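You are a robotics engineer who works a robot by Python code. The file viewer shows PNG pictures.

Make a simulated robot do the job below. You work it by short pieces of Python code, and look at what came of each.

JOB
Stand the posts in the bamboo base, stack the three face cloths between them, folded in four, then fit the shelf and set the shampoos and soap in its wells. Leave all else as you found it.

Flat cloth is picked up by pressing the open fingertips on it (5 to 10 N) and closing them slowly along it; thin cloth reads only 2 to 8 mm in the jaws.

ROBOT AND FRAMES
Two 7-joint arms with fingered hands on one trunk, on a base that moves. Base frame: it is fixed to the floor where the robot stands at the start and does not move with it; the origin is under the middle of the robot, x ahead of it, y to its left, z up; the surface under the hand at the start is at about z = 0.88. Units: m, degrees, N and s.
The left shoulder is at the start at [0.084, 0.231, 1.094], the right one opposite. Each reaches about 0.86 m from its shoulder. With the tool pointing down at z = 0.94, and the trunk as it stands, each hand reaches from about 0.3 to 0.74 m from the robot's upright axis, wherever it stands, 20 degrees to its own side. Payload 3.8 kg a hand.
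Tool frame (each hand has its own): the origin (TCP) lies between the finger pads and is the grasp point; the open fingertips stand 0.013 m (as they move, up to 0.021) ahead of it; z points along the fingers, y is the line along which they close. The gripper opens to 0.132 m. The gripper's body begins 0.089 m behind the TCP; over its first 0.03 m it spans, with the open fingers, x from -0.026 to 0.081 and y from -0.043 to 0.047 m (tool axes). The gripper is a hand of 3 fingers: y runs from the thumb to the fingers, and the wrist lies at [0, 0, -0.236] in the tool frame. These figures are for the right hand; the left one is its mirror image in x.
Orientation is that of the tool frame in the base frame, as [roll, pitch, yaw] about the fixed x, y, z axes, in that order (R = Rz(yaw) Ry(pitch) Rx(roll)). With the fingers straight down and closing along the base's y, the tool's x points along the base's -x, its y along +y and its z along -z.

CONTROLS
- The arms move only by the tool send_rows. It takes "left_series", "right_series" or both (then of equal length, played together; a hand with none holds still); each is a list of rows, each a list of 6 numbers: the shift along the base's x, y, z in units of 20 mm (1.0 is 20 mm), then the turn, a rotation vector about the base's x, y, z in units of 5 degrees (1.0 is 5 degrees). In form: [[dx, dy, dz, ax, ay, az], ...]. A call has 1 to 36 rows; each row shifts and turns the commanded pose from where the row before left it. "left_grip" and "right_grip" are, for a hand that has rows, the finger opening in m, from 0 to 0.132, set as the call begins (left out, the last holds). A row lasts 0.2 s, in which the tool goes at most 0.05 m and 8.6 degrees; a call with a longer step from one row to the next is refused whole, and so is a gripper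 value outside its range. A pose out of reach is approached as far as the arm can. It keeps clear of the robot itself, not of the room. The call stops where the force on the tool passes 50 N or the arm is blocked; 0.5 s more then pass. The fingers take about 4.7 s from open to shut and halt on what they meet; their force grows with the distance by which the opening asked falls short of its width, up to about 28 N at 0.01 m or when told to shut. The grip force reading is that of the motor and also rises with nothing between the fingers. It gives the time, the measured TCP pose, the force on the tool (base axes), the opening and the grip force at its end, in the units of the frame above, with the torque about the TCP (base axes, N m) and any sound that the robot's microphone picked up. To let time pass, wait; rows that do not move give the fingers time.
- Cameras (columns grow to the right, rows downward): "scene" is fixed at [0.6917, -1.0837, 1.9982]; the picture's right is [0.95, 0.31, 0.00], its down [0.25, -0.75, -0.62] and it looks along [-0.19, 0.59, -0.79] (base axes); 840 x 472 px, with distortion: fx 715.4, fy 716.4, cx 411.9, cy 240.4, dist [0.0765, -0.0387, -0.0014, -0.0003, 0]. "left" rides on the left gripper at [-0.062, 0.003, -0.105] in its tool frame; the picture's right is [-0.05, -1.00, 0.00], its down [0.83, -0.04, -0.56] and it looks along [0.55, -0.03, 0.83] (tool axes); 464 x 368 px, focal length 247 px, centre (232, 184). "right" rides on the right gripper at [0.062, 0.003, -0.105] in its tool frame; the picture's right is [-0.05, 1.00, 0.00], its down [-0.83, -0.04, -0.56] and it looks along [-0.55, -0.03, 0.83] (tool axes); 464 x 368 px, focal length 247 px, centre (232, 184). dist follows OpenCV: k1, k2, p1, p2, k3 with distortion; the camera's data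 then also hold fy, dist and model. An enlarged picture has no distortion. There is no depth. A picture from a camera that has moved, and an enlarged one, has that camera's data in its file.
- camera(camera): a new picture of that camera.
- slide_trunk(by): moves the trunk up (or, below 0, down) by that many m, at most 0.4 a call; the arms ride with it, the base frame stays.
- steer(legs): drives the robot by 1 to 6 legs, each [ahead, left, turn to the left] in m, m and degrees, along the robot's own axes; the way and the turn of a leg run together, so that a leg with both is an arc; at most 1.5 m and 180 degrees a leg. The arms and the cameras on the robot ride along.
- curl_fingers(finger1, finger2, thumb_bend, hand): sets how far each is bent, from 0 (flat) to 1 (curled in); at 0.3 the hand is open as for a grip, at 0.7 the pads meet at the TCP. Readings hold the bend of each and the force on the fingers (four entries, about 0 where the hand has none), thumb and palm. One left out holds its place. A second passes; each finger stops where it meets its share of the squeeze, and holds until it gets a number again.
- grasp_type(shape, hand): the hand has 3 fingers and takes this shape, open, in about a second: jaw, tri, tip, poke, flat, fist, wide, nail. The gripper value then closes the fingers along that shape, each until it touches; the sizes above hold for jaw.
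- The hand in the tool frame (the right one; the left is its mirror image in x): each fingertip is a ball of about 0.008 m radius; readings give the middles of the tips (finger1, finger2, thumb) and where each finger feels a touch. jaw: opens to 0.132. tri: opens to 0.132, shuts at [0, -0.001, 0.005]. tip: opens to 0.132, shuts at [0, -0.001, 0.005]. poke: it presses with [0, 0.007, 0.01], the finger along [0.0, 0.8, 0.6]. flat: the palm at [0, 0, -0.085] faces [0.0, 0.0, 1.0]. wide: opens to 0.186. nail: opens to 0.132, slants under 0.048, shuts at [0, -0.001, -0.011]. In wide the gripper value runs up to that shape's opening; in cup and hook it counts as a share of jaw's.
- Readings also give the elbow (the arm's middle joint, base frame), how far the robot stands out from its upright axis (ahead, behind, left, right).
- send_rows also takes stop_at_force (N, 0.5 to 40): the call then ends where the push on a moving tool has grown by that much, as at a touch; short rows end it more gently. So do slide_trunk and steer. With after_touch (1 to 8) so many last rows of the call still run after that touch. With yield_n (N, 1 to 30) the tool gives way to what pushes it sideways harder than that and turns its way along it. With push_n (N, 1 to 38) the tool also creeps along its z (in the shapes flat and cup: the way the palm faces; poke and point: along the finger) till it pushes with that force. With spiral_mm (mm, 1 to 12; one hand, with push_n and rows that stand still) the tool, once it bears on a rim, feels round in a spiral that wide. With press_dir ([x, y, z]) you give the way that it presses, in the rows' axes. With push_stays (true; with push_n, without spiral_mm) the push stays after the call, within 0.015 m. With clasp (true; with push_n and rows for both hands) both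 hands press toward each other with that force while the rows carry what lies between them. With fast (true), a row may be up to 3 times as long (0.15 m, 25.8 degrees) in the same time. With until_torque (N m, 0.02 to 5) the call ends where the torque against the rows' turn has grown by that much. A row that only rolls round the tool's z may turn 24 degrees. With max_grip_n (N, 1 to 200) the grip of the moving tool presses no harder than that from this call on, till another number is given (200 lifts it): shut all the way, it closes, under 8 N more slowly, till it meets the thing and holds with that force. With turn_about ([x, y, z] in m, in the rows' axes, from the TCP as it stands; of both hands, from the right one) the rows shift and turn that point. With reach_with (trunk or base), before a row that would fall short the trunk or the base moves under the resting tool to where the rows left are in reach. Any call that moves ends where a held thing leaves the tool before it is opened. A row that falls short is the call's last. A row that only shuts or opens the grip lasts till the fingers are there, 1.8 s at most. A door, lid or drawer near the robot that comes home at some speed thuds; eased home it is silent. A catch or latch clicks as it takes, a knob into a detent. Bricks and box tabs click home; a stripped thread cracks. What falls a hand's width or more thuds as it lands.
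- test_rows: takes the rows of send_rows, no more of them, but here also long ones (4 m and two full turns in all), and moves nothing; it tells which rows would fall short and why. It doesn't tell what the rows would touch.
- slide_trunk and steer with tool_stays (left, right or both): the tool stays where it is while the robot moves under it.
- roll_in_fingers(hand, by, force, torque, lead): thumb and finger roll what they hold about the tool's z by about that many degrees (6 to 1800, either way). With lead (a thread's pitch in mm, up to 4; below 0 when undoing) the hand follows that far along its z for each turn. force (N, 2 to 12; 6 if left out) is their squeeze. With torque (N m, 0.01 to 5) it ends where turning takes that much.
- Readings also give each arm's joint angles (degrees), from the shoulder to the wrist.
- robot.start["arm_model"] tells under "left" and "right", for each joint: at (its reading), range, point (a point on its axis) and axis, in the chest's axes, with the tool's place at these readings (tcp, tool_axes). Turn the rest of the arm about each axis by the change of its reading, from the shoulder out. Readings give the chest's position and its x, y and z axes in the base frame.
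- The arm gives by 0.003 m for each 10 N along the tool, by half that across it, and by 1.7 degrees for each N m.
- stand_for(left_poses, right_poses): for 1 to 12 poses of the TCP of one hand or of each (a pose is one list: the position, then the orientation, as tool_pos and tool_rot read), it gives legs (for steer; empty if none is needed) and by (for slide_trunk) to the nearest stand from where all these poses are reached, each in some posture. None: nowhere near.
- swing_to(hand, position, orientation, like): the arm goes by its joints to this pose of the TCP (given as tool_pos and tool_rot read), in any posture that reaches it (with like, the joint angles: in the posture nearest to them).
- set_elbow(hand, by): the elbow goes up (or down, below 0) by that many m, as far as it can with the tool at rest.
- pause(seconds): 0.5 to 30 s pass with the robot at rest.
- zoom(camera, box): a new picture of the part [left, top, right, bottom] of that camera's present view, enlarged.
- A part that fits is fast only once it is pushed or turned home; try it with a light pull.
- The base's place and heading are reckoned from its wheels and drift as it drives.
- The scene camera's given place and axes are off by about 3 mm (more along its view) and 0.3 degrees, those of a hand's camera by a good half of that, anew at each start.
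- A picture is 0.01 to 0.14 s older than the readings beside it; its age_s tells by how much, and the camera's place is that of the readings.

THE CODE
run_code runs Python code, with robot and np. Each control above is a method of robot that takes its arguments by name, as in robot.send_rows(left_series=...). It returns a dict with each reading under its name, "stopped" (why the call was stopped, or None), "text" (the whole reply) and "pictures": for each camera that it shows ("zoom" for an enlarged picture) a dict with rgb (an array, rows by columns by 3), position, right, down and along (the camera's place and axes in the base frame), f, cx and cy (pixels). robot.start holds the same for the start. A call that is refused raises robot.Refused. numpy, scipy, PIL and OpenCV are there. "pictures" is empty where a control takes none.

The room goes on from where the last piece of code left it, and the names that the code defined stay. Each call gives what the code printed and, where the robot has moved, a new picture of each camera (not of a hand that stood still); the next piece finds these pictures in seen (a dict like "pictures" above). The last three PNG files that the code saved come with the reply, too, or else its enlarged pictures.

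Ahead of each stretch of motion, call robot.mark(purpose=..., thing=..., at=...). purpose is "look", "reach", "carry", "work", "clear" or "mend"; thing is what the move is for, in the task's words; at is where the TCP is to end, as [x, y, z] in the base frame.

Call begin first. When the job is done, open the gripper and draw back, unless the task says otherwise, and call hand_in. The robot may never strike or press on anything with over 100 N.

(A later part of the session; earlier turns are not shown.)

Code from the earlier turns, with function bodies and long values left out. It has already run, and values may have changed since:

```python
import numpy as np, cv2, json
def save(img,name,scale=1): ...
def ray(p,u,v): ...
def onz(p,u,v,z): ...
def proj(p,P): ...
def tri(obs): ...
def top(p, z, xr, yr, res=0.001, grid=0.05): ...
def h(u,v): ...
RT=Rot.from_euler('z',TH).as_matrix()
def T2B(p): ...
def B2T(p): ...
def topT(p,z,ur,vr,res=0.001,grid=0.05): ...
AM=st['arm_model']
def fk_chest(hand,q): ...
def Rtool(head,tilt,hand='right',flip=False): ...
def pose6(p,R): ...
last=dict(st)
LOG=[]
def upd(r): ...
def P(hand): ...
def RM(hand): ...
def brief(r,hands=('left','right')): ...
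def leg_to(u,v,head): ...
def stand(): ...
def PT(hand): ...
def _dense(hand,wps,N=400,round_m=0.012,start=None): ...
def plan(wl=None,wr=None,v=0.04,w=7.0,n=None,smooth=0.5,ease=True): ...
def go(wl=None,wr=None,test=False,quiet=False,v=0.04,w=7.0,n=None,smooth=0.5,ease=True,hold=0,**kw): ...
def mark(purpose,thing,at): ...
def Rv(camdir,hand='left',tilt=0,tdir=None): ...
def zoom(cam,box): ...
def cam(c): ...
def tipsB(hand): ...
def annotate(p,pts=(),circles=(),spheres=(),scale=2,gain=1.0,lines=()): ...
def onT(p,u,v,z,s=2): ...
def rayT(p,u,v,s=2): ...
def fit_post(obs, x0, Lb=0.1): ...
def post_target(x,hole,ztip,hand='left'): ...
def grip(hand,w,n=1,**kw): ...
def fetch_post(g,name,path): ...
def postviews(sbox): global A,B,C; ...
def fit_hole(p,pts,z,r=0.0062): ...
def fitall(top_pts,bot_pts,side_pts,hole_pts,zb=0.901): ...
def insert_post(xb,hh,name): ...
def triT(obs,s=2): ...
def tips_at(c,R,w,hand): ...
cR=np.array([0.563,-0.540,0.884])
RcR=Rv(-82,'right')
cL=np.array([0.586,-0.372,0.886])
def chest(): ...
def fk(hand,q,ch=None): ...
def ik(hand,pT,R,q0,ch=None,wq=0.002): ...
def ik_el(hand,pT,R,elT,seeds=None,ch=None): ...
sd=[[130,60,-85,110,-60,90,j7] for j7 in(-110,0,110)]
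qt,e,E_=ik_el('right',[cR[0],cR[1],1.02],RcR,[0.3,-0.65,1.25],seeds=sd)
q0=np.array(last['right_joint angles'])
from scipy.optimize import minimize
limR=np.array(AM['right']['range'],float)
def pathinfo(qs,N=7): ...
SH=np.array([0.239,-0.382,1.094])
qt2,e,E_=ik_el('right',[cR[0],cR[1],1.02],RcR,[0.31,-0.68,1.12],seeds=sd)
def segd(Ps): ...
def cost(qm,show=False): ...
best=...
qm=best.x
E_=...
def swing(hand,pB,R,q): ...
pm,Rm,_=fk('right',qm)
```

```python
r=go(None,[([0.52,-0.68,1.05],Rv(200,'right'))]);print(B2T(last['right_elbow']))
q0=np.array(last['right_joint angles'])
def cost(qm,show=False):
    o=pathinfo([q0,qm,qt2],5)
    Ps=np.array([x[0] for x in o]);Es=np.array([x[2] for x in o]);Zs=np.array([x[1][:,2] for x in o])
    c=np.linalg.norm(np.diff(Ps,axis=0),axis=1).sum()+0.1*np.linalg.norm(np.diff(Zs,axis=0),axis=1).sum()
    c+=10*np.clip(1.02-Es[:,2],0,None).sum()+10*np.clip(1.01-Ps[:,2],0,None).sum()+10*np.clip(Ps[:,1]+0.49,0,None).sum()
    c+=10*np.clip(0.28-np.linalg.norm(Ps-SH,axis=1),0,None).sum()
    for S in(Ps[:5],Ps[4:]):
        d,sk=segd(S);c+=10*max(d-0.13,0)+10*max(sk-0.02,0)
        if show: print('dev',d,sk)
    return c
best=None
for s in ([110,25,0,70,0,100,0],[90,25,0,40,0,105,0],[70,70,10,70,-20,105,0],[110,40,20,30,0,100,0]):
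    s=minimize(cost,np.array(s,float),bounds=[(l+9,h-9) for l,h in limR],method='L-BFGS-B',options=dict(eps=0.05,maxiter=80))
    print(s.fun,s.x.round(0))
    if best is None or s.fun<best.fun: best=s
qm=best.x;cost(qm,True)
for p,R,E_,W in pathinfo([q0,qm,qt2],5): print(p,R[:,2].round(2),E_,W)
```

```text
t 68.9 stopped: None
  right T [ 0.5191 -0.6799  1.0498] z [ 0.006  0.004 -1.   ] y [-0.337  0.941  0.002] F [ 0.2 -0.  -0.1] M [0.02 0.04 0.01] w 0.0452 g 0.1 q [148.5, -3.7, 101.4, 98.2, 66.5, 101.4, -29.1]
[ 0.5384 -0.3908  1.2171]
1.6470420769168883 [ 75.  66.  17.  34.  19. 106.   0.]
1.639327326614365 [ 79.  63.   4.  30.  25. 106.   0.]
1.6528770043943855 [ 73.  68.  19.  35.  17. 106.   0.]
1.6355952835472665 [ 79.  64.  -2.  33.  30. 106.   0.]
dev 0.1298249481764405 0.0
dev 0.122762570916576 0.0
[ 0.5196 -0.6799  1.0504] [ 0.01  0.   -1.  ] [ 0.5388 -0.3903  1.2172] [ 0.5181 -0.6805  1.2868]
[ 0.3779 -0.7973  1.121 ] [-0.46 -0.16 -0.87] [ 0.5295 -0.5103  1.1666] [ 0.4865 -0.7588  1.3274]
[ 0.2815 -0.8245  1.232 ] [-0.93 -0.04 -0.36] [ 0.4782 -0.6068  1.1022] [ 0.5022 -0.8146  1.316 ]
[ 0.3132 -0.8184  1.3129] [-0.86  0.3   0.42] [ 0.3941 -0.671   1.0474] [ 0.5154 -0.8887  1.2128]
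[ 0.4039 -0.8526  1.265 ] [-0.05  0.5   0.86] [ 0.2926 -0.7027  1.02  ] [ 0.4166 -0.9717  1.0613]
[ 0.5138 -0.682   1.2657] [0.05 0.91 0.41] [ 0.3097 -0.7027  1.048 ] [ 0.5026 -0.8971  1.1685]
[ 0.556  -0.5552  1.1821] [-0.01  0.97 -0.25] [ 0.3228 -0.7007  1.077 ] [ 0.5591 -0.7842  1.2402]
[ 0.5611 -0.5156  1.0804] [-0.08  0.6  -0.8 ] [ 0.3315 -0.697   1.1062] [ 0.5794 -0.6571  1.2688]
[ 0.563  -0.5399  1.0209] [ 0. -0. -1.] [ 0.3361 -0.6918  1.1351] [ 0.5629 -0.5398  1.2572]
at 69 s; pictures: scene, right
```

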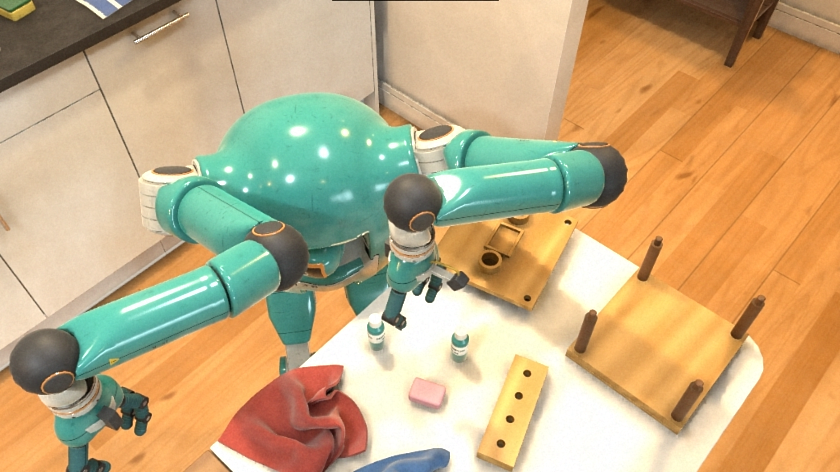

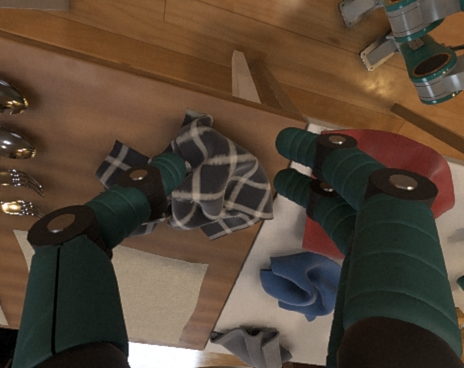

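```python
ok=False
for qq in (qt2,qt):
    try:
        swing('right',T2B([cR[0],cR[1],1.02]),RcR,qq);ok=True;break
    except robot.Refused as ex: print('refused',ex)
if not ok:
    sin=[[140,0,100,60,70,90,-40]]
    for p,tl in (([0.62,-0.75,1.03],0),([0.66,-0.78,1.03],0),([0.68,-0.8,1.0],0),([0.72,-0.78,1.03],15)):
        Rr=Rv(230,'right',tl,-40)
        qa,e,Ea=ik_el('right',p,Rr,[0.55,-0.45,1.2],seeds=sin)
        for pb in ([cR[0],cR[1],1.02],[0.66,-0.62,1.02],p):
            Rb=RcR if pb is not p else Rr
            qb,e2,Eb=ik_el('right',pb,Rb,[0.35,-0.7,1.12],seeds=sd)
            o=pathinfo([qa,qb],9);Ps=np.array([x[0] for x in o])
            print(p,pb,qa.round(0),qb.round(0),round(e,1),round(e2,1),np.round(segd(Ps),3),min(x[2][2] for x in o).round(2))
```

```text
refused it found no way there; nothing moved
refused it found no way there; nothing moved
[0.62, -0.75, 1.03] [np.float64(0.563), np.float64(-0.54), 1.02] [141.   9. 105.  65.  74. 102. -38.] [108.  67. -43. 112. -73. 115.  33.] 0.0 0.0 [0.466 0.   ] 1.12
[0.62, -0.75, 1.03] [0.66, -0.62, 1.02] [141.   9. 105.  65.  74. 102. -38.] [115.  59. -55.  81. -85. 113.   8.] 0.0 0.0 [0.55 0.  ] 1.14
[0.62, -0.75, 1.03] [0.62, -0.75, 1.03] [141.   9. 105.  65.  74. 102. -38.] [114.  65. -53.  64. -92. 115.  32.] 0.0 0.0 [0.553 0.   ] 1.14
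[0.66, -0.78, 1.03] [np.float64(0.563), np.float64(-0.54), 1.02] [137.  19. 108.  40.  75. 103. -25.] [108.  67. -43. 112. -73. 115.  33.] 0.0 0.0 [0.497 0.   ] 1.12
[0.66, -0.78, 1.03] [0.66, -0.62, 1.02] [137.  19. 108.  40.  75. 103. -25.] [115.  59. -55.  81. -85. 113.   8.] 0.0 0.0 [0.55 0.  ] 1.14
[0.66, -0.78, 1.03] [0.66, -0.78, 1.03] [137.  19. 108.  40.  75. 103. -25.] [ 120.   54.  -55.   40. -101.  113.   18.] 0.0 0.0 [0.55 0.  ] 1.15
[0.68, -0.8, 1.0] [np.float64(0.563), np.float64(-0.54), 1.02] [131.  29. 114.  18.  75. 102. -13.] [108.  67. -43. 112. -73. 115.  33.] 0.0 0.0 [0.524 0.   ] 1.12
[0.68, -0.8, 1.0] [0.66, -0.62, 1.02] [131.  29. 114.  18.  75. 102. -13.] [115.  59. -55.  81. -85. 113.   8.] 0.0 0.0 [0.548 0.   ] 1.14
[0.68, -0.8, 1.0] [0.68, -0.8, 1.0] [131.  29. 114.  18.  75. 102. -13.] [124.  45. -65.  18. -99. 106.   6.] 0.0 0.0 [0.528 0.   ] 1.16
[0.72, -0.78, 1.03] [np.float64(0.563), np.float64(-0.54), 1.02] [140.  11. 110.  51.  80.  87. -26.] [108.  67. -43. 112. -73. 115.  33.] 0.0 0.0 [0.51 0.  ] 1.12
[0.72, -0.78, 1.03] [0.66, -0.62, 1.02] [140.  11. 110.  51.  80.  87. -26.] [115.  59. -55.  81. -85. 113.   8.] 0.0 0.0 [0.577 0.   ] 1.14
[0.72, -0.78, 1.03] [0.72, -0.78, 1.03] [140.  11. 110.  51.  80.  87. -26.] [ 118.   55.  -57.   51. -103.   99.   26.] 0.0 0.0 [0.637 0.   ] 1.15
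at 69 s; pictures: scene
```

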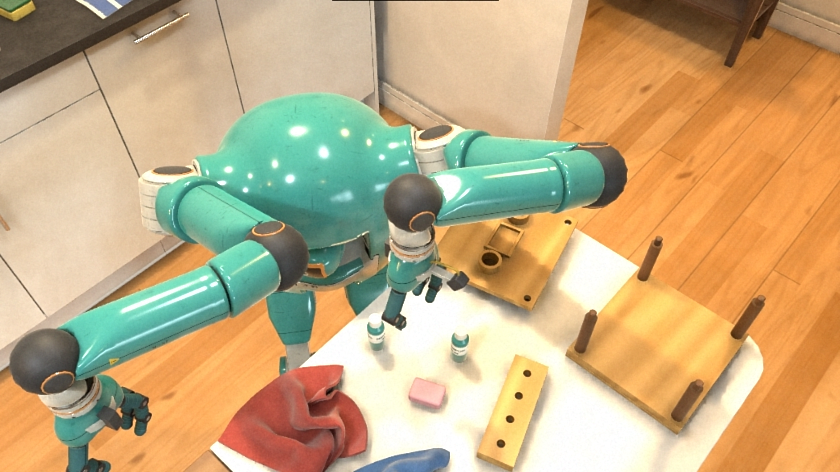

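```python
res=[]
for s in ([110,25,20,70,0,0,0],[90,25,20,40,0,20,0],[70,70,10,100,0,0,0],[100,40,20,100,0,-40,0],[100,40,20,100,0,-80,0],[70,70,0,120,-20,90,0]):
    s=minimize(cost,np.array(s,float),bounds=[(l+9,h-9) for l,h in limR],method='L-BFGS-B',options=dict(eps=0.05,maxiter=120))
    print(round(s.fun,2),s.x.round(0));res.append(s)
best=min(res,key=lambda s:s.fun)
qm2=best.x;cost(qm2,True)
for p,R,E_,W in pathinfo([q0,qm2,qt2],5): print(p,R[:,2].round(2),E_,W)
```

```text
1.73 [ 66.  72.  16.  12.   8. 106.   0.]
1.69 [ 70.  71.   8.  21.  31. 106.   0.]
1.62 [ 79.  64.   2.  39.  32. 106.   0.]
1.65 [ 79.  64.   8.  27.  19. 106.   1.]
1.65 [ 76.  68.  -5.  29.  43. 106.   0.]
2.12 [ 82.  59.  38.  75.   6. 106.   0.]
dev 0.12962123611566448 0.0
dev 0.12974915957033872 0.0
[ 0.5196 -0.6799  1.0504] [ 0.01  0.   -1.  ] [ 0.5388 -0.3903  1.2172] [ 0.5181 -0.6805  1.2868]
[ 0.3768 -0.7946  1.1133] [-0.44 -0.15 -0.89] [ 0.5298 -0.5096  1.1664] [ 0.4804 -0.7597  1.3228]
[ 0.2723 -0.8219  1.219 ] [-0.91 -0.03 -0.41] [ 0.4791 -0.6058  1.1021] [ 0.4872 -0.8137  1.317 ]
[ 0.2908 -0.8116  1.3082] [-0.9   0.29  0.33] [ 0.3956 -0.6702  1.0474] [ 0.5028 -0.8811  1.2304]
[ 0.384  -0.8348  1.2839] [-0.19  0.53  0.82] [ 0.2948 -0.7023  1.02  ] [ 0.4289 -0.9606  1.0889]
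[ 0.4949 -0.6641  1.2817] [-0.05  0.92  0.39] [ 0.3116 -0.7023  1.0484] [ 0.5057 -0.8812  1.1891]
[ 0.5442 -0.542   1.1918] [-0.05  0.97 -0.26] [ 0.3241 -0.7004  1.0775] [ 0.5566 -0.7702  1.2522]
[ 0.5567 -0.5089  1.0843] [-0.08  0.59 -0.8 ] [ 0.3322 -0.6968  1.1066] [ 0.576  -0.6493  1.2734]
[ 0.563  -0.5399  1.0209] [ 0. -0. -1.] [ 0.3361 -0.6918  1.1351] [ 0.5629 -0.5398  1.2572]
at 69 s; pictures: none, as the robot has not moved
```

```python
mark('reach','red face cloth',[cR[0],cR[1],0.89])
pm,Rm,_=fk('right',qm2)
try:
    swing('right',pm,Rm,qm2)
    if abs(last['right_joint angles'][2]-qm2[2])<40: swing('right',T2B([cR[0],cR[1],1.02]),RcR,qt2)
except robot.Refused as ex: print('refused',ex)
```

```text
refused it found no way there; nothing moved
at 69 s; pictures: scene
```

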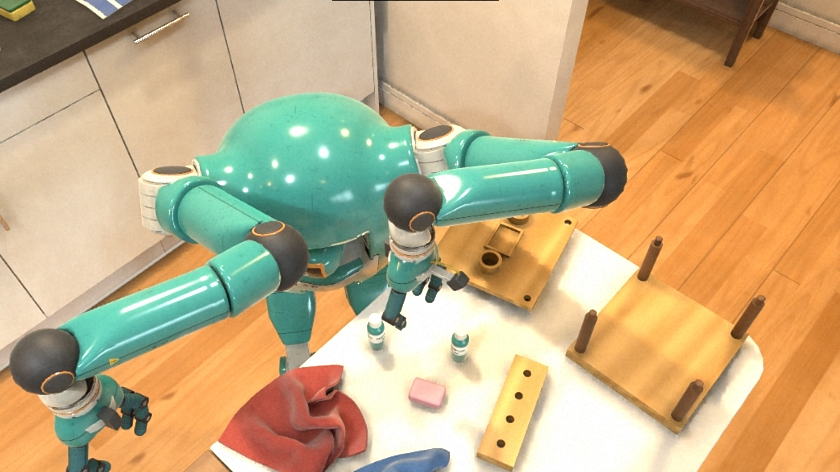

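```python
pm,Rm,_=fk('right',qm2)
go(None,[(B2T(pm),Rm)],test=True,v=0.2,w=30)
print(robot.stand_for(right_poses=[pose6(pm,Rm)])['text'])
print(pose6(pm,Rm))
import inspect
print([m for m in dir(robot) if not m.startswith('_')])
```

```text
8 rows; right hand would fall short: row 4, 5, 6, 7, 8 (row 4: joint 1, 6 at its end (1 is at the shoulder); short by 0.036 m and 20.0 degrees; another posture of the arm reaches the last pose; with reach_with the robot looks for a place from which the rows are in reach)
right fingertips at the last pose, as now bent (base frame): [[0.017, -0.891, 1.27], [-0.007, -0.893, 1.273], [0.013, -0.943, 1.305]]
legs: [[0.075, -0.075, 0.0]]
by: 0.0
[0.008077510644837027, -0.9188577672997152, 1.2838723023909866, -33.85842880646138, 6.540207336827971, 5.085439310415678]
['Refused', 'start']
at 69 s; pictures: scene
```

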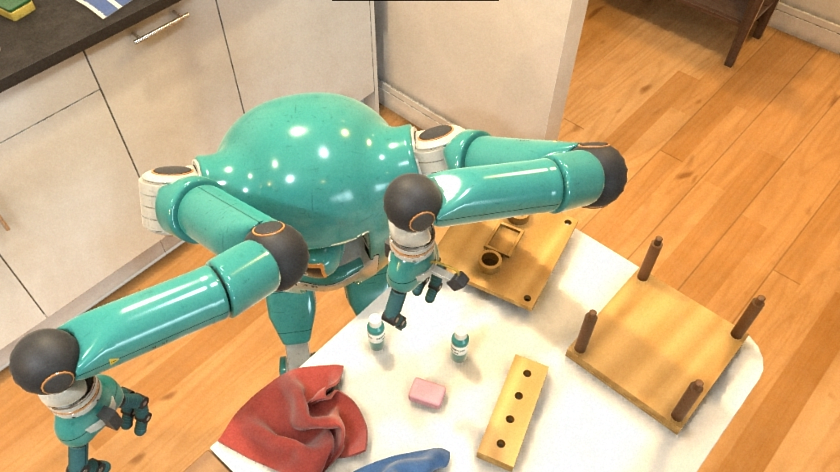

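```python
rng=np.random.default_rng(0)
C_=[]
def evalq(qm):
    o=pathinfo([q0,qm,qt2],7)
    Ps=np.array([x[0] for x in o]);Es=np.array([x[2] for x in o]);Ws=np.array([x[3] for x in o]);Zs=np.array([x[1][:,2] for x in o])
    d1,s1=segd(Ps[:7]);d2,s2=segd(Ps[6:])
    return dict(L=np.linalg.norm(np.diff(Ps,axis=0),axis=1).sum(),d=max(d1,d2),d1=d1,d2=d2,s=max(s1,s2),ez=Es[:,2].min(),pz=Ps[:,2].min(),wz=Ws[:,2].min(),vmax=Ps[:,1].max(),sh=np.linalg.norm(Ps-SH,axis=1).min(),up=Zs[:,2].max(),P=Ps[6],Z=Zs[6])
for i in range(2500):
    q=rng.uniform([60,10,-60,5,-70,-30,-10],[140,80,90,100,70,70,10]);e=evalq(q)
    if e['ez']>1.0 and e['pz']>1.0 and e['wz']>1.02 and e['vmax']<-0.45 and e['sh']>0.25 and e['s']<0.04: C_.append((q,e))
C_.sort(key=lambda x:x[1]['d'])
for q,e in C_[:15]: print(q.round(0),{k:np.round(v,2) for k,v in e.items()})
```

```text
[137.  75.  -5.  42.  12.  63.  -5.] {'L': np.float64(1.83), 'd': np.float64(0.21), 'd1': np.float64(0.21), 'd2': np.float64(0.21), 's': np.float64(0.0), 'ez': np.float64(1.14), 'pz': np.float64(1.02), 'wz': np.float64(1.26), 'vmax': np.float64(-0.47), 'sh': np.float64(0.37), 'up': np.float64(0.77), 'P': array([ 0.22, -0.69,  1.68]), 'Z': array([-0.29,  0.57,  0.77])}
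[71. 78.  8. 44. 51. 55.  3.] {'L': np.float64(1.62), 'd': np.float64(0.21), 'd1': np.float64(0.18), 'd2': np.float64(0.21), 's': np.float64(0.0), 'ez': np.float64(1.04), 'pz': np.float64(1.02), 'wz': np.float64(1.16), 'vmax': np.float64(-0.5), 'sh': np.float64(0.35), 'up': np.float64(0.98), 'P': array([ 0.31, -1.01,  1.4 ]), 'Z': array([-0.  , -0.18,  0.98])}
[ 77.  69.  30.  19. -19.  56.  -1.] {'L': np.float64(1.66), 'd': np.float64(0.23), 'd1': np.float64(0.22), 'd2': np.float64(0.23), 's': np.float64(0.0), 'ez': np.float64(1.04), 'pz': np.float64(1.02), 'wz': np.float64(1.06), 'vmax': np.float64(-0.54), 'sh': np.float64(0.37), 'up': np.float64(0.99), 'P': array([ 0.39, -1.1 ,  1.24]), 'Z': array([ 0.47, -0.4 ,  0.79])}
[75. 71.  4. 53. 45. 59.  3.] {'L': np.float64(1.57), 'd': np.float64(0.23), 'd1': np.float64(0.23), 'd2': np.float64(0.2), 's': np.float64(0.0), 'ez': np.float64(1.03), 'pz': np.float64(1.02), 'wz': np.float64(1.16), 'vmax': np.float64(-0.48), 'sh': np.float64(0.35), 'up': np.float64(1.0), 'P': array([ 0.4 , -0.94,  1.4 ]), 'Z': array([ 0.04, -0.01,  1.  ])}
[108.  52.  45.  62. -31.  66. -10.] {'L': np.float64(1.59), 'd': np.float64(0.23), 'd1': np.float64(0.23), 'd2': np.float64(0.22), 's': np.float64(0.0), 'ez': np.float64(1.11), 'pz': np.float64(1.02), 'wz': np.float64(1.26), 'vmax': np.float64(-0.47), 'sh': np.float64(0.37), 'up': np.float64(0.85), 'P': array([ 0.32, -0.75,  1.54]), 'Z': array([-0.15,  0.51,  0.85])}
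[115.  69.  27.  54.   2.  59.  -3.] {'L': np.float64(1.75), 'd': np.float64(0.23), 'd1': np.float64(0.22), 'd2': np.float64(0.23), 's': np.float64(0.0), 'ez': np.float64(1.14), 'pz': np.float64(1.02), 'wz': np.float64(1.26), 'vmax': np.float64(-0.47), 'sh': np.float64(0.37), 'up': np.float64(0.8), 'P': array([ 0.19, -0.75,  1.6 ]), 'Z': array([-0.38,  0.46,  0.8 ])}
[126.  73. -18.  21.  26.  57.  -9.] {'L': np.float64(1.8), 'd': np.float64(0.23), 'd1': np.float64(0.18), 'd2': np.float64(0.23), 's': np.float64(0.0), 'ez': np.float64(1.14), 'pz': np.float64(1.02), 'wz': np.float64(1.26), 'vmax': np.float64(-0.5), 'sh': np.float64(0.37), 'up': np.float64(1.0), 'P': array([ 0.36, -0.91,  1.6 ]), 'Z': array([-0.05,  0.06,  1.  ])}
[115.  70.  44.  47. -57.  67.  -7.] {'L': np.float64(1.71), 'd': np.float64(0.23), 'd1': np.float64(0.23), 'd2': np.float64(0.21), 's': np.float64(0.0), 'ez': np.float64(1.14), 'pz': np.float64(1.02), 'wz': np.float64(1.26), 'vmax': np.float64(-0.53), 'sh': np.float64(0.37), 'up': np.float64(0.91), 'P': array([ 0.28, -0.83,  1.58]), 'Z': array([0.27, 0.33, 0.91])}
[115.  69. -29.  34.  59.  54.  -1.] {'L': np.float64(1.76), 'd': np.float64(0.24), 'd1': np.float64(0.21), 'd2': np.float64(0.24), 's': np.float64(0.0), 'ez': np.float64(1.14), 'pz': np.float64(1.02), 'wz': np.float64(1.26), 'vmax': np.float64(-0.46), 'sh': np.float64(0.36), 'up': np.float64(0.99), 'P': array([ 0.46, -0.92,  1.55]), 'Z': array([-0.07, -0.09,  0.99])}
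[ 97.  44.  45.  68. -27.  64.   8.] {'L': np.float64(1.51), 'd': np.float64(0.24), 'd1': np.float64(0.24), 'd2': np.float64(0.23), 's': np.float64(0.0), 'ez': np.float64(1.04), 'pz': np.float64(1.02), 'wz': np.float64(1.26), 'vmax': np.float64(-0.45), 'sh': np.float64(0.37), 'up': np.float64(0.9), 'P': array([ 0.39, -0.78,  1.47]), 'Z': array([-0.12,  0.41,  0.9 ])}
[ 64.  76.  77.  45. -67.  53.   4.] {'L': np.float64(1.74), 'd': np.float64(0.24), 'd1': np.float64(0.19), 'd2': np.float64(0.24), 's': np.float64(0.02), 'ez': np.float64(1.01), 'pz': np.float64(1.02), 'wz': np.float64(1.12), 'vmax': np.float64(-0.54), 'sh': np.float64(0.37), 'up': np.float64(1.0), 'P': array([ 0.16, -1.05,  1.36]), 'Z': array([ 0.39, -0.42,  0.82])}
[63. 74. 32. 67. 60. 60.  7.] {'L': np.float64(1.7), 'd': np.float64(0.24), 'd1': np.float64(0.24), 'd2': np.float64(0.21), 's': np.float64(0.01), 'ez': np.float64(1.01), 'pz': np.float64(1.02), 'wz': np.float64(1.23), 'vmax': np.float64(-0.46), 'sh': np.float64(0.32), 'up': np.float64(0.9), 'P': array([ 0.18, -0.89,  1.45]), 'Z': array([-0.43,  0.08,  0.9 ])}
[ 63.  78.  24.  13. -25.  68.  -9.] {'L': np.float64(1.61), 'd': np.float64(0.24), 'd1': np.float64(0.24), 'd2': np.float64(0.18), 's': np.float64(0.0), 'ez': np.float64(1.02), 'pz': np.float64(1.02), 'wz': np.float64(1.02), 'vmax': np.float64(-0.54), 'sh': np.float64(0.37), 'up': np.float64(0.97), 'P': array([ 0.34, -1.1 ,  1.15]), 'Z': array([ 0.75, -0.4 ,  0.52])}
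[ 92.  58.  58.  63. -44.  55.   1.] {'L': np.float64(1.65), 'd': np.float64(0.25), 'd1': np.float64(0.23), 'd2': np.float64(0.25), 's': np.float64(0.0), 'ez': np.float64(1.05), 'pz': np.float64(1.02), 'wz': np.float64(1.24), 'vmax': np.float64(-0.51), 'sh': np.float64(0.37), 'up': np.float64(0.98), 'P': array([ 0.28, -0.88,  1.48]), 'Z': array([0.09, 0.16, 0.98])}
[112.  74.  27.  41. -45.  39.  -1.] {'L': np.float64(1.9), 'd': np.float64(0.25), 'd1': np.float64(0.25), 'd2': np.float64(0.24), 's': np.float64(0.0), 'ez': np.float64(1.14), 'pz': np.float64(1.02), 'wz': np.float64(1.26), 'vmax': np.float64(-0.53), 'sh': np.float64(0.37), 'up': np.float64(0.96), 'P': array([ 0.32, -0.94,  1.59]), 'Z': array([ 0.24, -0.1 ,  0.96])}
at 69 s; pictures: none, as the robot has not moved
```

```python
def cost3(x,show=False):
    qs=[q0,np.r_[x[:6],-10],np.r_[x[6:],10],qt2]
    o=pathinfo(qs,4)
    Ps=np.array([x[0] for x in o]);Es=np.array([x[2] for x in o]);Zs=np.array([x[1][:,2] for x in o]);Ws=np.array([x[3] for x in o])
    c=np.linalg.norm(np.diff(Ps,axis=0),axis=1).sum()+0.15*np.linalg.norm(np.diff(Zs,axis=0),axis=1).sum()
    pen=lambda v:10*np.clip(v,0,None).sum()
    c+=pen(1.0-Es[:,2])+pen(1.01-Ps[:,2])+pen(1.04-Ws[:,2])+pen(Ps[:,1]+0.49)+pen(0.3-np.linalg.norm(Ps-SH,axis=1))+0.3*pen(Zs[:,2]-0.3)
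    for S in(Ps[:4],Ps[3:7],Ps[6:]):
        d,sk=segd(S);c+=10*max(d-0.10,0)+10*max(sk-0.02,0)
        if show: print('dev',d,sk)
    return c
res=[]
bd=[(l+9,h-9) for l,h in limR[:6]]*2
for s in ([130,10,95,50,70,10,105,55,-40,50,-70,10],[120,20,95,30,70,0,110,45,-30,30,-70,0],[110,10,70,70,60,0,90,60,-20,70,-60,0]):
    s=minimize(cost3,np.array(s,float),bounds=bd,method='L-BFGS-B',options=dict(eps=0.05,maxiter=60))
    print(round(s.fun,2),s.x.round(0));res.append(s)
best=min(res,key=lambda s:s.fun);cost3(best.x,True)
qA=np.r_[best.x[:6],-10];qB=np.r_[best.x[6:],10]
for p,R,E_,W in pathinfo([q0,qA,qB,qt2],4): print(p,R[:,2].round(2),E_,W)
```

```text
2.1 [ 110.   18.   86.   22.  108.    1.  105.   25.  -44.   30. -117.  -13.]
2.02 [ 112.   24.  103.   11.   98.  -11.  109.   25.  -56.   21. -107.    3.]
3.45 [106.  26.  89.  40.  72. -14.  81.  66. -29.  40. -69.  -8.]
dev 0.10000007923033931 0.0013529202299387144
dev 0.09552063645971215 0.0
dev 0.09995163435450023 0.0
[ 0.5196 -0.6799  1.0504] [ 0.01  0.   -1.  ] [ 0.5388 -0.3903  1.2172] [ 0.5181 -0.6805  1.2868]
[ 0.6336 -0.8916  1.0491] [ 0.06 -0.61 -0.79] [ 0.5437 -0.4661  1.171 ] [ 0.6187 -0.7482  1.2363]
[ 0.7891 -0.982   1.0637] [ 0.42 -0.84 -0.35] [ 0.5274 -0.5354  1.1158] [ 0.6899 -0.7845  1.1474]
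[ 0.8806 -0.9548  1.0699] [ 0.69 -0.72  0.13] [ 0.4896 -0.5939  1.0594] [ 0.7187 -0.7852  1.0401]
[ 0.9117 -0.9229  1.1065] [ 0.79 -0.61  0.07] [ 0.496 -0.587  1.077] [ 0.7251 -0.779   1.089 ]
[ 0.961  -0.8469  1.1443] [ 0.84 -0.51  0.17] [ 0.5093 -0.5686  1.0748] [ 0.7622 -0.7258  1.1034]
[ 1.0197 -0.7344  1.0275] [ 0.96 -0.28 -0.05] [ 0.5162 -0.5555  1.0504] [ 0.7935 -0.6673  1.0401]
[ 0.9729 -0.6319  1.0429] [ 0.9   0.08 -0.42] [ 0.4695 -0.6168  1.0789] [ 0.7597 -0.6503  1.1432]
[ 0.8042 -0.5351  1.0381] [ 0.54  0.3  -0.79] [ 0.4082 -0.6632  1.1078] [ 0.6775 -0.6055  1.2247]
[ 0.563  -0.5399  1.0209] [ 0. -0. -1.] [ 0.3361 -0.6918  1.1351] [ 0.5629 -0.5398  1.2572]
at 69 s; pictures: none, as the robot has not moved
```

```python
qA2=qA+[9,0,0,8,0,0,0];qB2=qB+[7,0,0,5,0,0,0]
o=pathinfo([q0,qA2,qB2,qt2],6);print(min(x[0][2] for x in o),min(x[3][2] for x in o))
mark('reach','red face cloth',[cR[0],cR[1],0.89])
try:
    pm,Rm,_=fk('right',qA2);swing('right',pm,Rm,qA2)
    pm,Rm,_=fk('right',qB2);swing('right',pm,Rm,qB2)
    if last['right_joint angles'][2]<0: swing('right',T2B([cR[0],cR[1],1.02]),RcR,qt2)
except robot.Refused as ex: print('refused',ex)
```

```text
1.0209186840838531 1.1233653218318196
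refused it found no way there; nothing moved
at 69 s; pictures: scene
```

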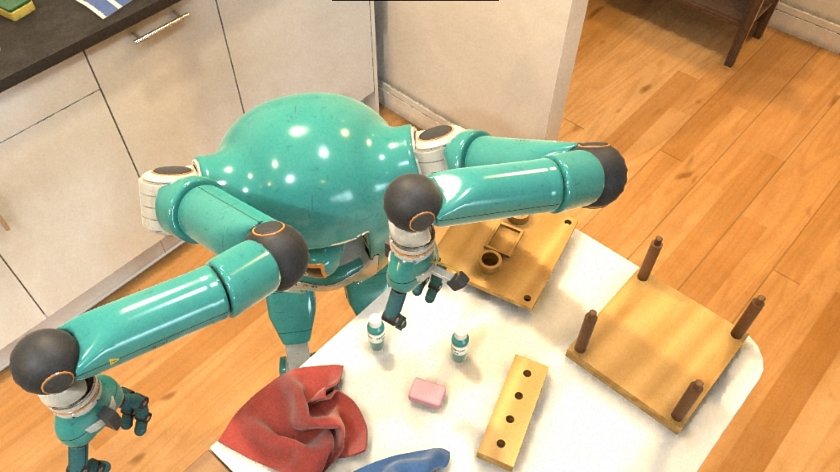

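```python
for fr in (0.8,0.6,0.35):
    q=q0+fr*(qA2-q0);pm,Rm,_=fk('right',q)
    try:
        swing('right',pm,Rm,q);print('ok',fr,q.round(0));break
    except robot.Refused as ex: print('refused',fr,ex)
```

```text
t 76.5 stopped: None
  right T [ 0.8071 -0.9938  1.1655] z [ 0.505 -0.861 -0.06 ] y [-0.174 -0.033 -0.984] F [ 0.1  0.9 -0.3] M [-0.06  0.06  0.01] w 0.0452 g 0.0 q [133.9, 47.5, -132.7, 34.5, 48.7, -28.4, -94.5]
ok 0.8 [126.  19. 103.  35.  91.  12. -14.]
at 77 s; pictures: scene, right
```

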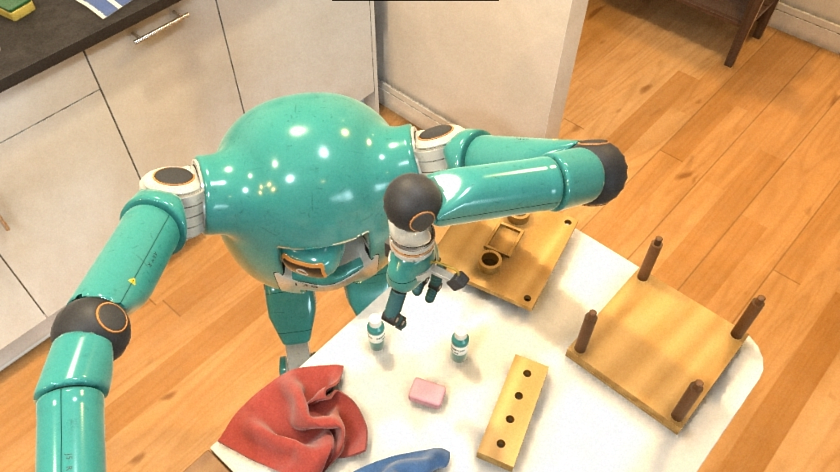

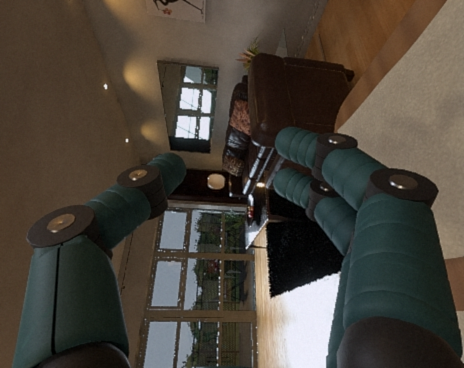

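```python
mark('reach','red face cloth',[cR[0],cR[1],0.89])
qt3,e,E_=ik_el('right',[cR[0],cR[1],1.02],RcR,[0.3,-0.68,1.2],seeds=sd);print(qt3.round(0))
try: swing('right',T2B([cR[0],cR[1],1.02]),RcR,qt3)
except robot.Refused as ex: print('refused',ex)
```

```text
[130.  76. -74. 112. -65.  98.  26.]
t 80.5 stopped: None
  right T [ 0.5628 -0.5404  1.0199] z [-0.001 -0.002 -1.   ] y [-0.99  -0.139  0.002] F [ 0.2 -0.  -0.1] M [0.01 0.05 0.02] w 0.0452 g 0.0 q [127.7, 75.0, -71.0, 112.2, -65.8, 99.8, 26.6]
at 81 s; pictures: scene, right
```

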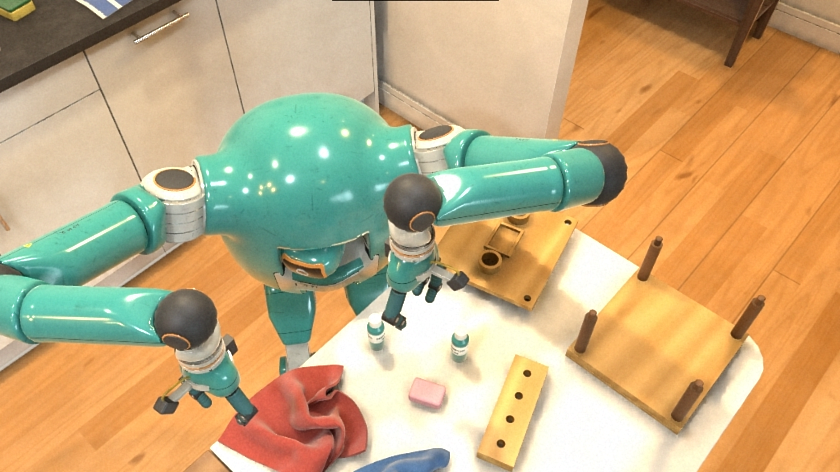

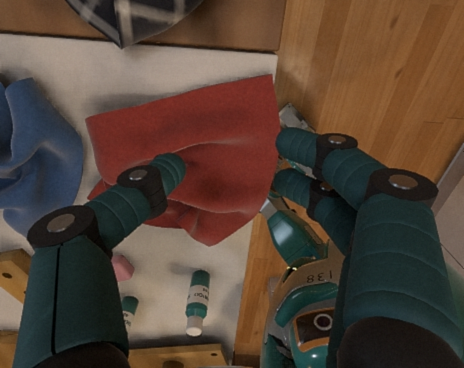

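```python
Rp=seen['right'];print(onT(Rp,273,73,0.882,1),onT(Rp,279,55,0.878,1),onT(Rp,248,250,0.878,1),onT(Rp,208,246,0.888,1))
RcL=Rv(35)
wl=[([0.63,-0.33,1.04],Rv(25)),([cL[0],cL[1],0.97],RcL),([cL[0],cL[1],0.925],RcL)]
wr=[([cR[0],cR[1],0.99],RcR),([cR[0],cR[1],0.95],RcR),([cR[0],cR[1],0.92],RcR)]
t=go(wl,wr,test=True)
if 'every row is in reach' in t['text']:
    mark('reach','red face cloth',[cL[0],cL[1],0.89])
    r=go(wl,wr,left_grip=0.028,right_grip=0.03,v=0.035)
    A=zoom('left',[120,40,360,230]);B=zoom('right',[120,40,360,230])
    def below(hand,z): 
        t=tipsB(hand).copy();t[:,2]=z;return [(x,0.008) for x in t]
    save(annotate(A,spheres=below('left',0.887),gain=1.4),'a.png');save(annotate(B,spheres=below('right',0.887),gain=1.4),'b.png')
```

```text
[ 0.5272 -0.5649  0.882 ] [ 0.5239 -0.5794  0.878 ] [ 0.52   -0.3243  0.878 ] [ 0.5781 -0.3387  0.888 ]
8 rows; every row is in reach
left fingertips at the last pose, as now bent (base frame): [[0.388, -0.548, 0.92], [0.365, -0.553, 0.92], [0.388, -0.611, 0.921]]
right fingertips at the last pose, as now bent (base frame): [[0.259, -0.726, 0.915], [0.266, -0.703, 0.915], [0.323, -0.732, 0.916]]
t 82.8 stopped: None
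  left T [ 0.5856 -0.3721  0.9251] z [ 0.001 -0.004 -1.   ] y [-0.572  0.82  -0.003] F [0.2 0.1 0.2] M [-0.01  0.03  0.  ] w 0.0287 g 0.0 q [137.1, 41.2, -86.6, 114.0, -69.8, 77.5, 78.1]
  right T [ 0.5628 -0.5394  0.9202] z [-0.002 -0.    -1.   ] y [-0.99  -0.139  0.002] F [ 0.4 -0.  -0.2] M [0.   0.07 0.01] w 0.0293 g 0.0 q [116.7, 75.0, -74.6, 119.5, -76.2, 89.3, 28.9]
at 83 s; pictures: scene, right, left, a.png, b.png
```

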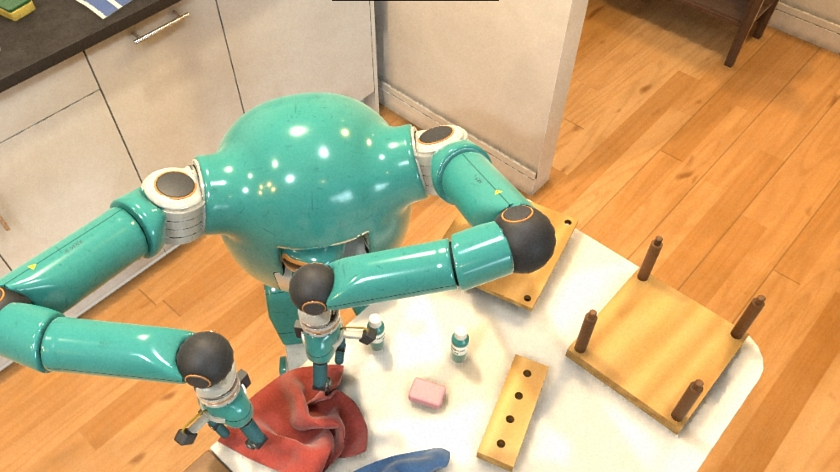

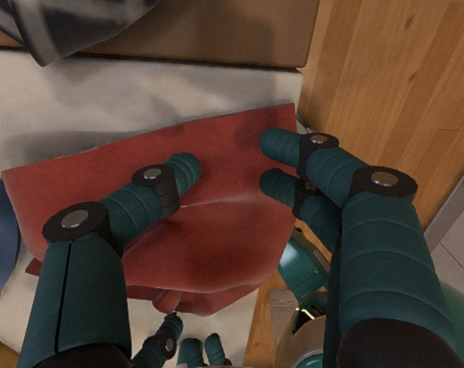

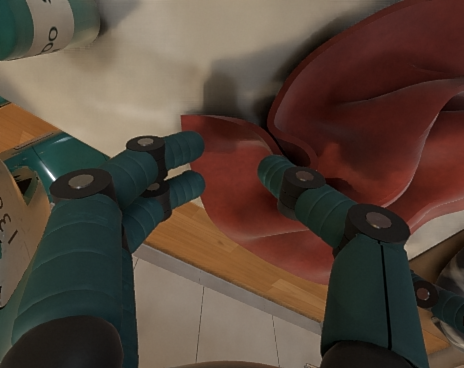

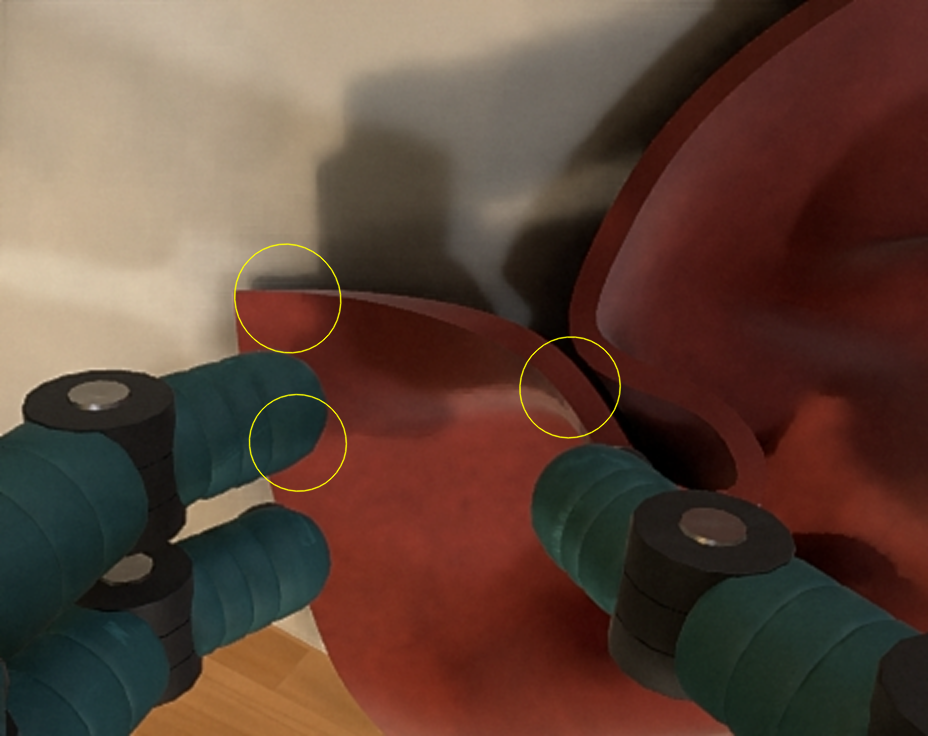

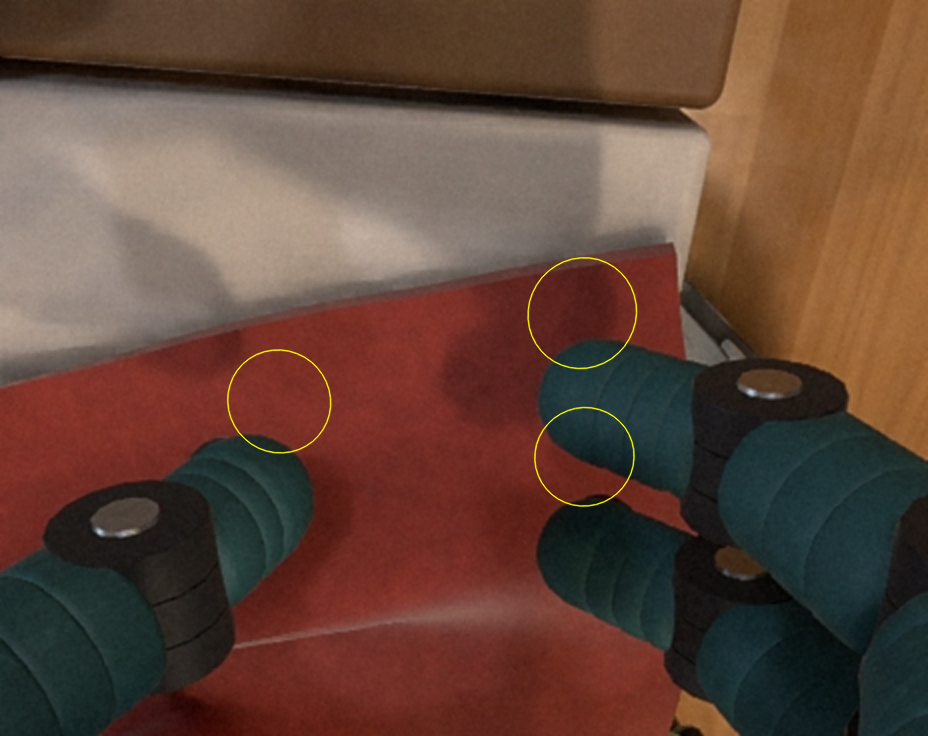

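```python
def hv(a): return np.array([np.cos(np.radians(a)),np.sin(np.radians(a)),0])
pl=PT('left')+0.007*hv(215)+0.002*hv(-55);pr=PT('right')+[-0.003,0.002,0]
pl[2]=0.900;pr[2]=0.900
r=go([pl],[pr],v=0.012,quiet=True)
mark('work','red face cloth',[pl[0],pl[1],0.893])
r=upd(robot.send_rows(left_series=[[0]*6]*5,right_series=[[0]*6]*5,push_n=7));brief(r);print(r['left_finger forces'],r['right_finger forces'])
```

```text
t 85.8 stopped: None
  left T [ 0.5811 -0.3781  0.8963] z [ 0.004 -0.008 -1.   ] y [-0.572  0.82  -0.009] F [0.8 0.1 6.1] M [-0.09 -0.06  0.01] w 0.0278 g 0.0 q [134.8, 38.7, -88.5, 114.0, -73.7, 75.1, 80.0]
  right T [ 0.5605 -0.5378  0.8956] z [-0.001 -0.002 -1.   ] y [-0.99  -0.139  0.002] F [-0.3 -1.   6.6] M [-0.04  0.09  0.01] w 0.0304 g 0.0 q [113.9, 74.7, -75.5, 121.1, -79.4, 87.0, 29.9]
[0.0, 0.0, 0.0, 0.0, 0.0, 0.0] [0.1, 0.0, 0.1, 0.0, 0.0, 0.1]
at 86 s; pictures: scene, right, left
```

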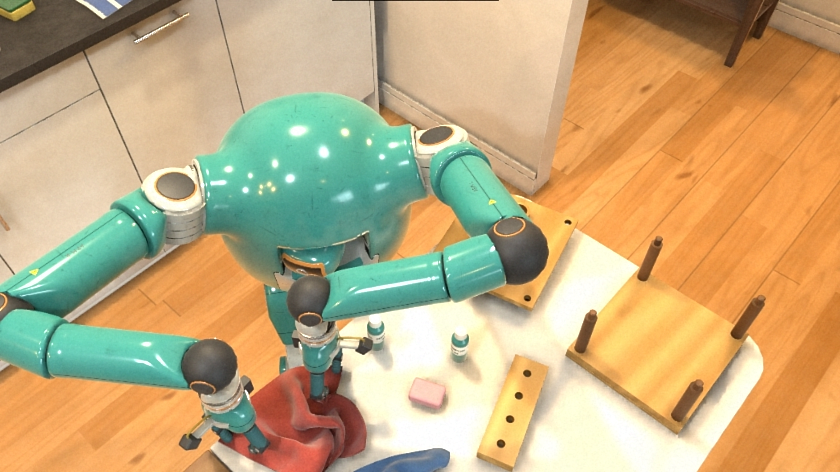

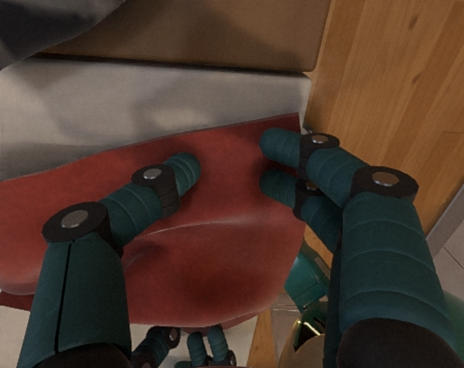

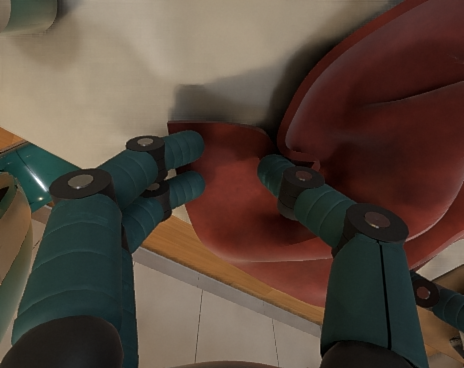

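```python
r=upd(robot.send_rows(left_series=[[0]*6]*7,right_series=[[0]*6]*7,push_n=7,left_grip=0.0,right_grip=0.0));brief(r);print(r['left_finger forces'],r['right_finger forces'],r['left_fingertips'],r['right_fingertips'])
def handviews(box=(150,90,320,225),g=1.4):
    global A,B
    A=zoom('left',box);B=zoom('right',box)
    save(annotate(A,gain=g),'a.png');save(annotate(B,gain=g),'b.png')
handviews()
```

```text
t 89.4 stopped: None
  left T [ 0.5811 -0.3778  0.8926] z [ 0.002 -0.005 -1.   ] y [-0.572  0.82  -0.005] F [-0.5  1.2  6.8] M [-0.06 -0.03 -0.01] w 0.0 g 27.8 q [134.4, 38.6, -88.8, 114.1, -74.1, 74.9, 80.0]
  right T [ 0.5606 -0.5371  0.8961] z [ 0.004 -0.001 -1.   ] y [-0.99  -0.139 -0.003] F [ 1.  -0.1  7.9] M [ 0.   -0.01  0.01] w 0.0 g 28.3 q [113.8, 74.8, -75.3, 121.3, -79.5, 86.8, 30.0]
[0.0, 0.0, 0.0, 0.0, 0.0, 0.0] [0.0, 0.0, 0.0, 0.0, 0.1, 0.0] [[-0.0112, -0.0079, 0.0003], [0.0127, -0.004, 0.0016], [0.0004, 0.0003, -0.0018]] [[0.0125, 0.0052, 0.0056], [-0.0116, 0.0045, 0.0046], [-0.0001, -0.0097, 0.0049]]
at 89 s; pictures: scene, right, left, a.png, b.png
```

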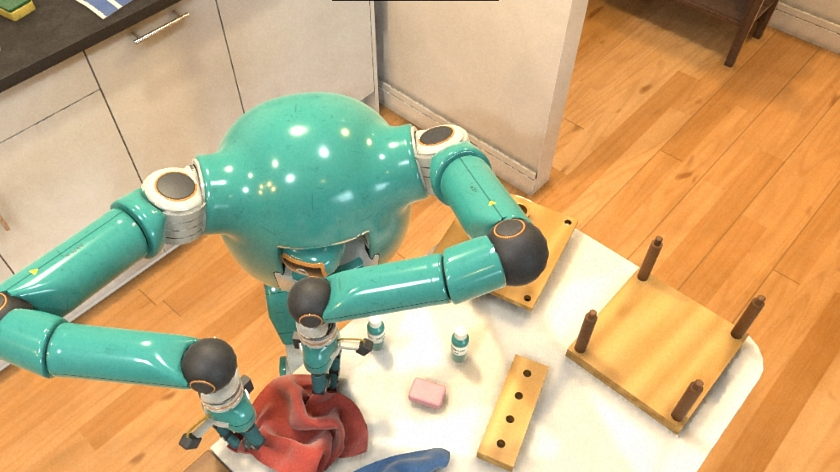

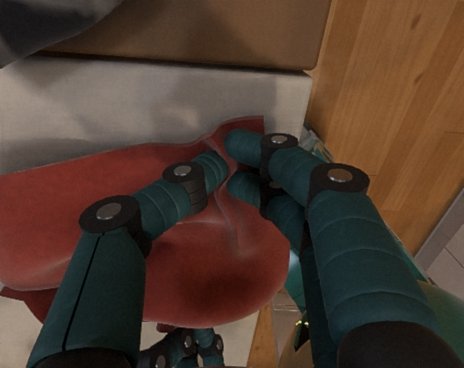

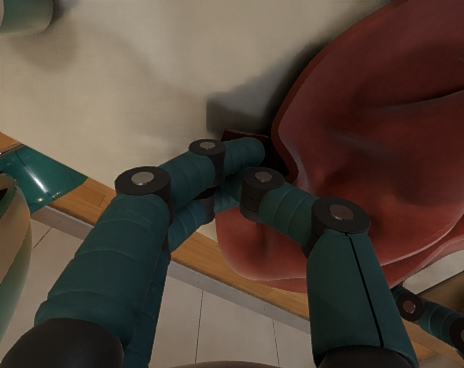

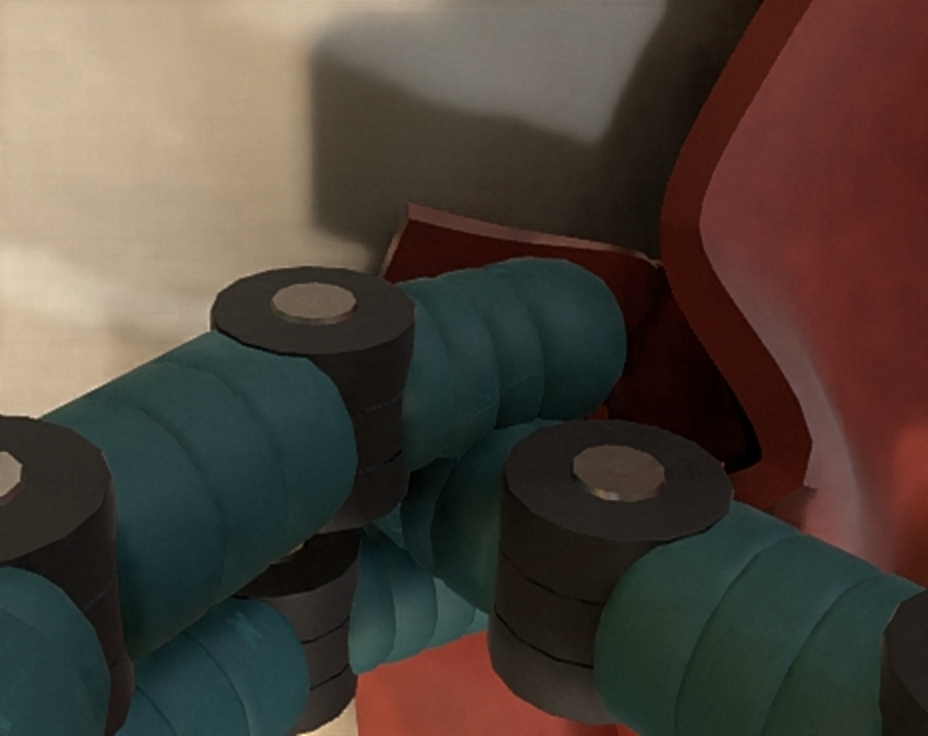

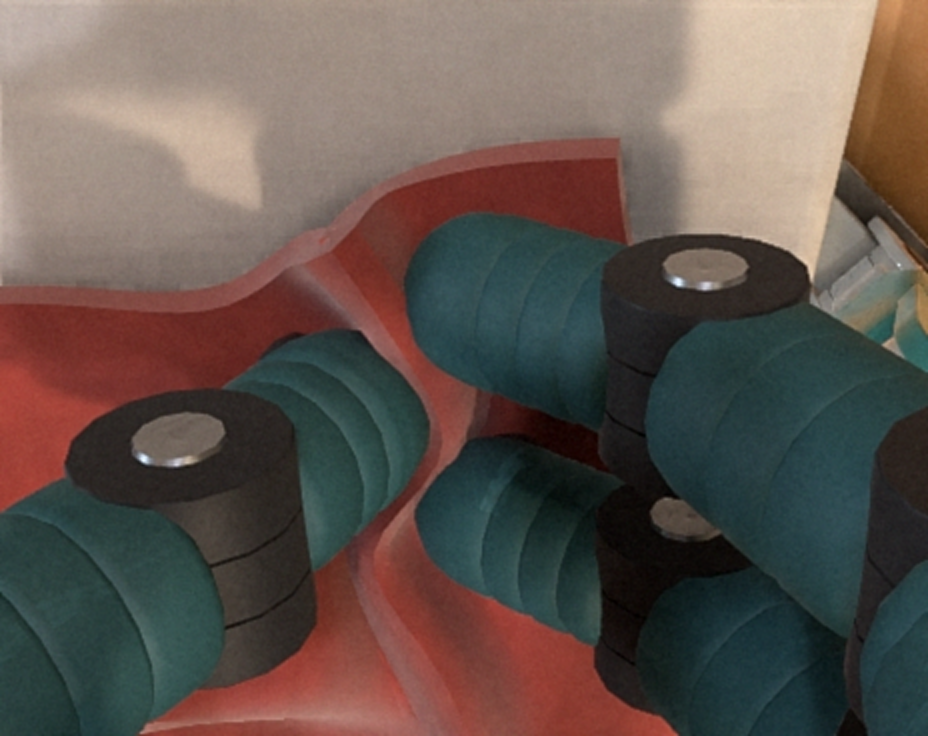

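```python
pl=PT('left')+0.018*hv(120)
mark('mend','red face cloth',pl)
r=go([(pl,Rv(35,'left',3,125))],n=6,push_n=6,left_grip=0.034,hold=2)
print(r['left_fingertips'])
A=zoom('left',(120,60,360,250));save(annotate(A,gain=1.5),'a.png')
```

```text
t 91.5 stopped: None
  left T [ 0.5734 -0.363   0.8967] z [-0.024  0.037 -0.999] y [-0.576  0.816  0.044] F [ 0.9 -1.2  6.2] M [-0.18 -0.12 -0.01] w 0.0348 g 0.1 q [134.4, 39.2, -87.9, 115.2, -71.0, 76.2, 80.4]
[[-0.0119, 0.0269, 0.0052], [0.0116, 0.0249, 0.0045], [-0.0008, -0.0294, 0.0049]]
at 92 s; pictures: scene, left, a.png
```

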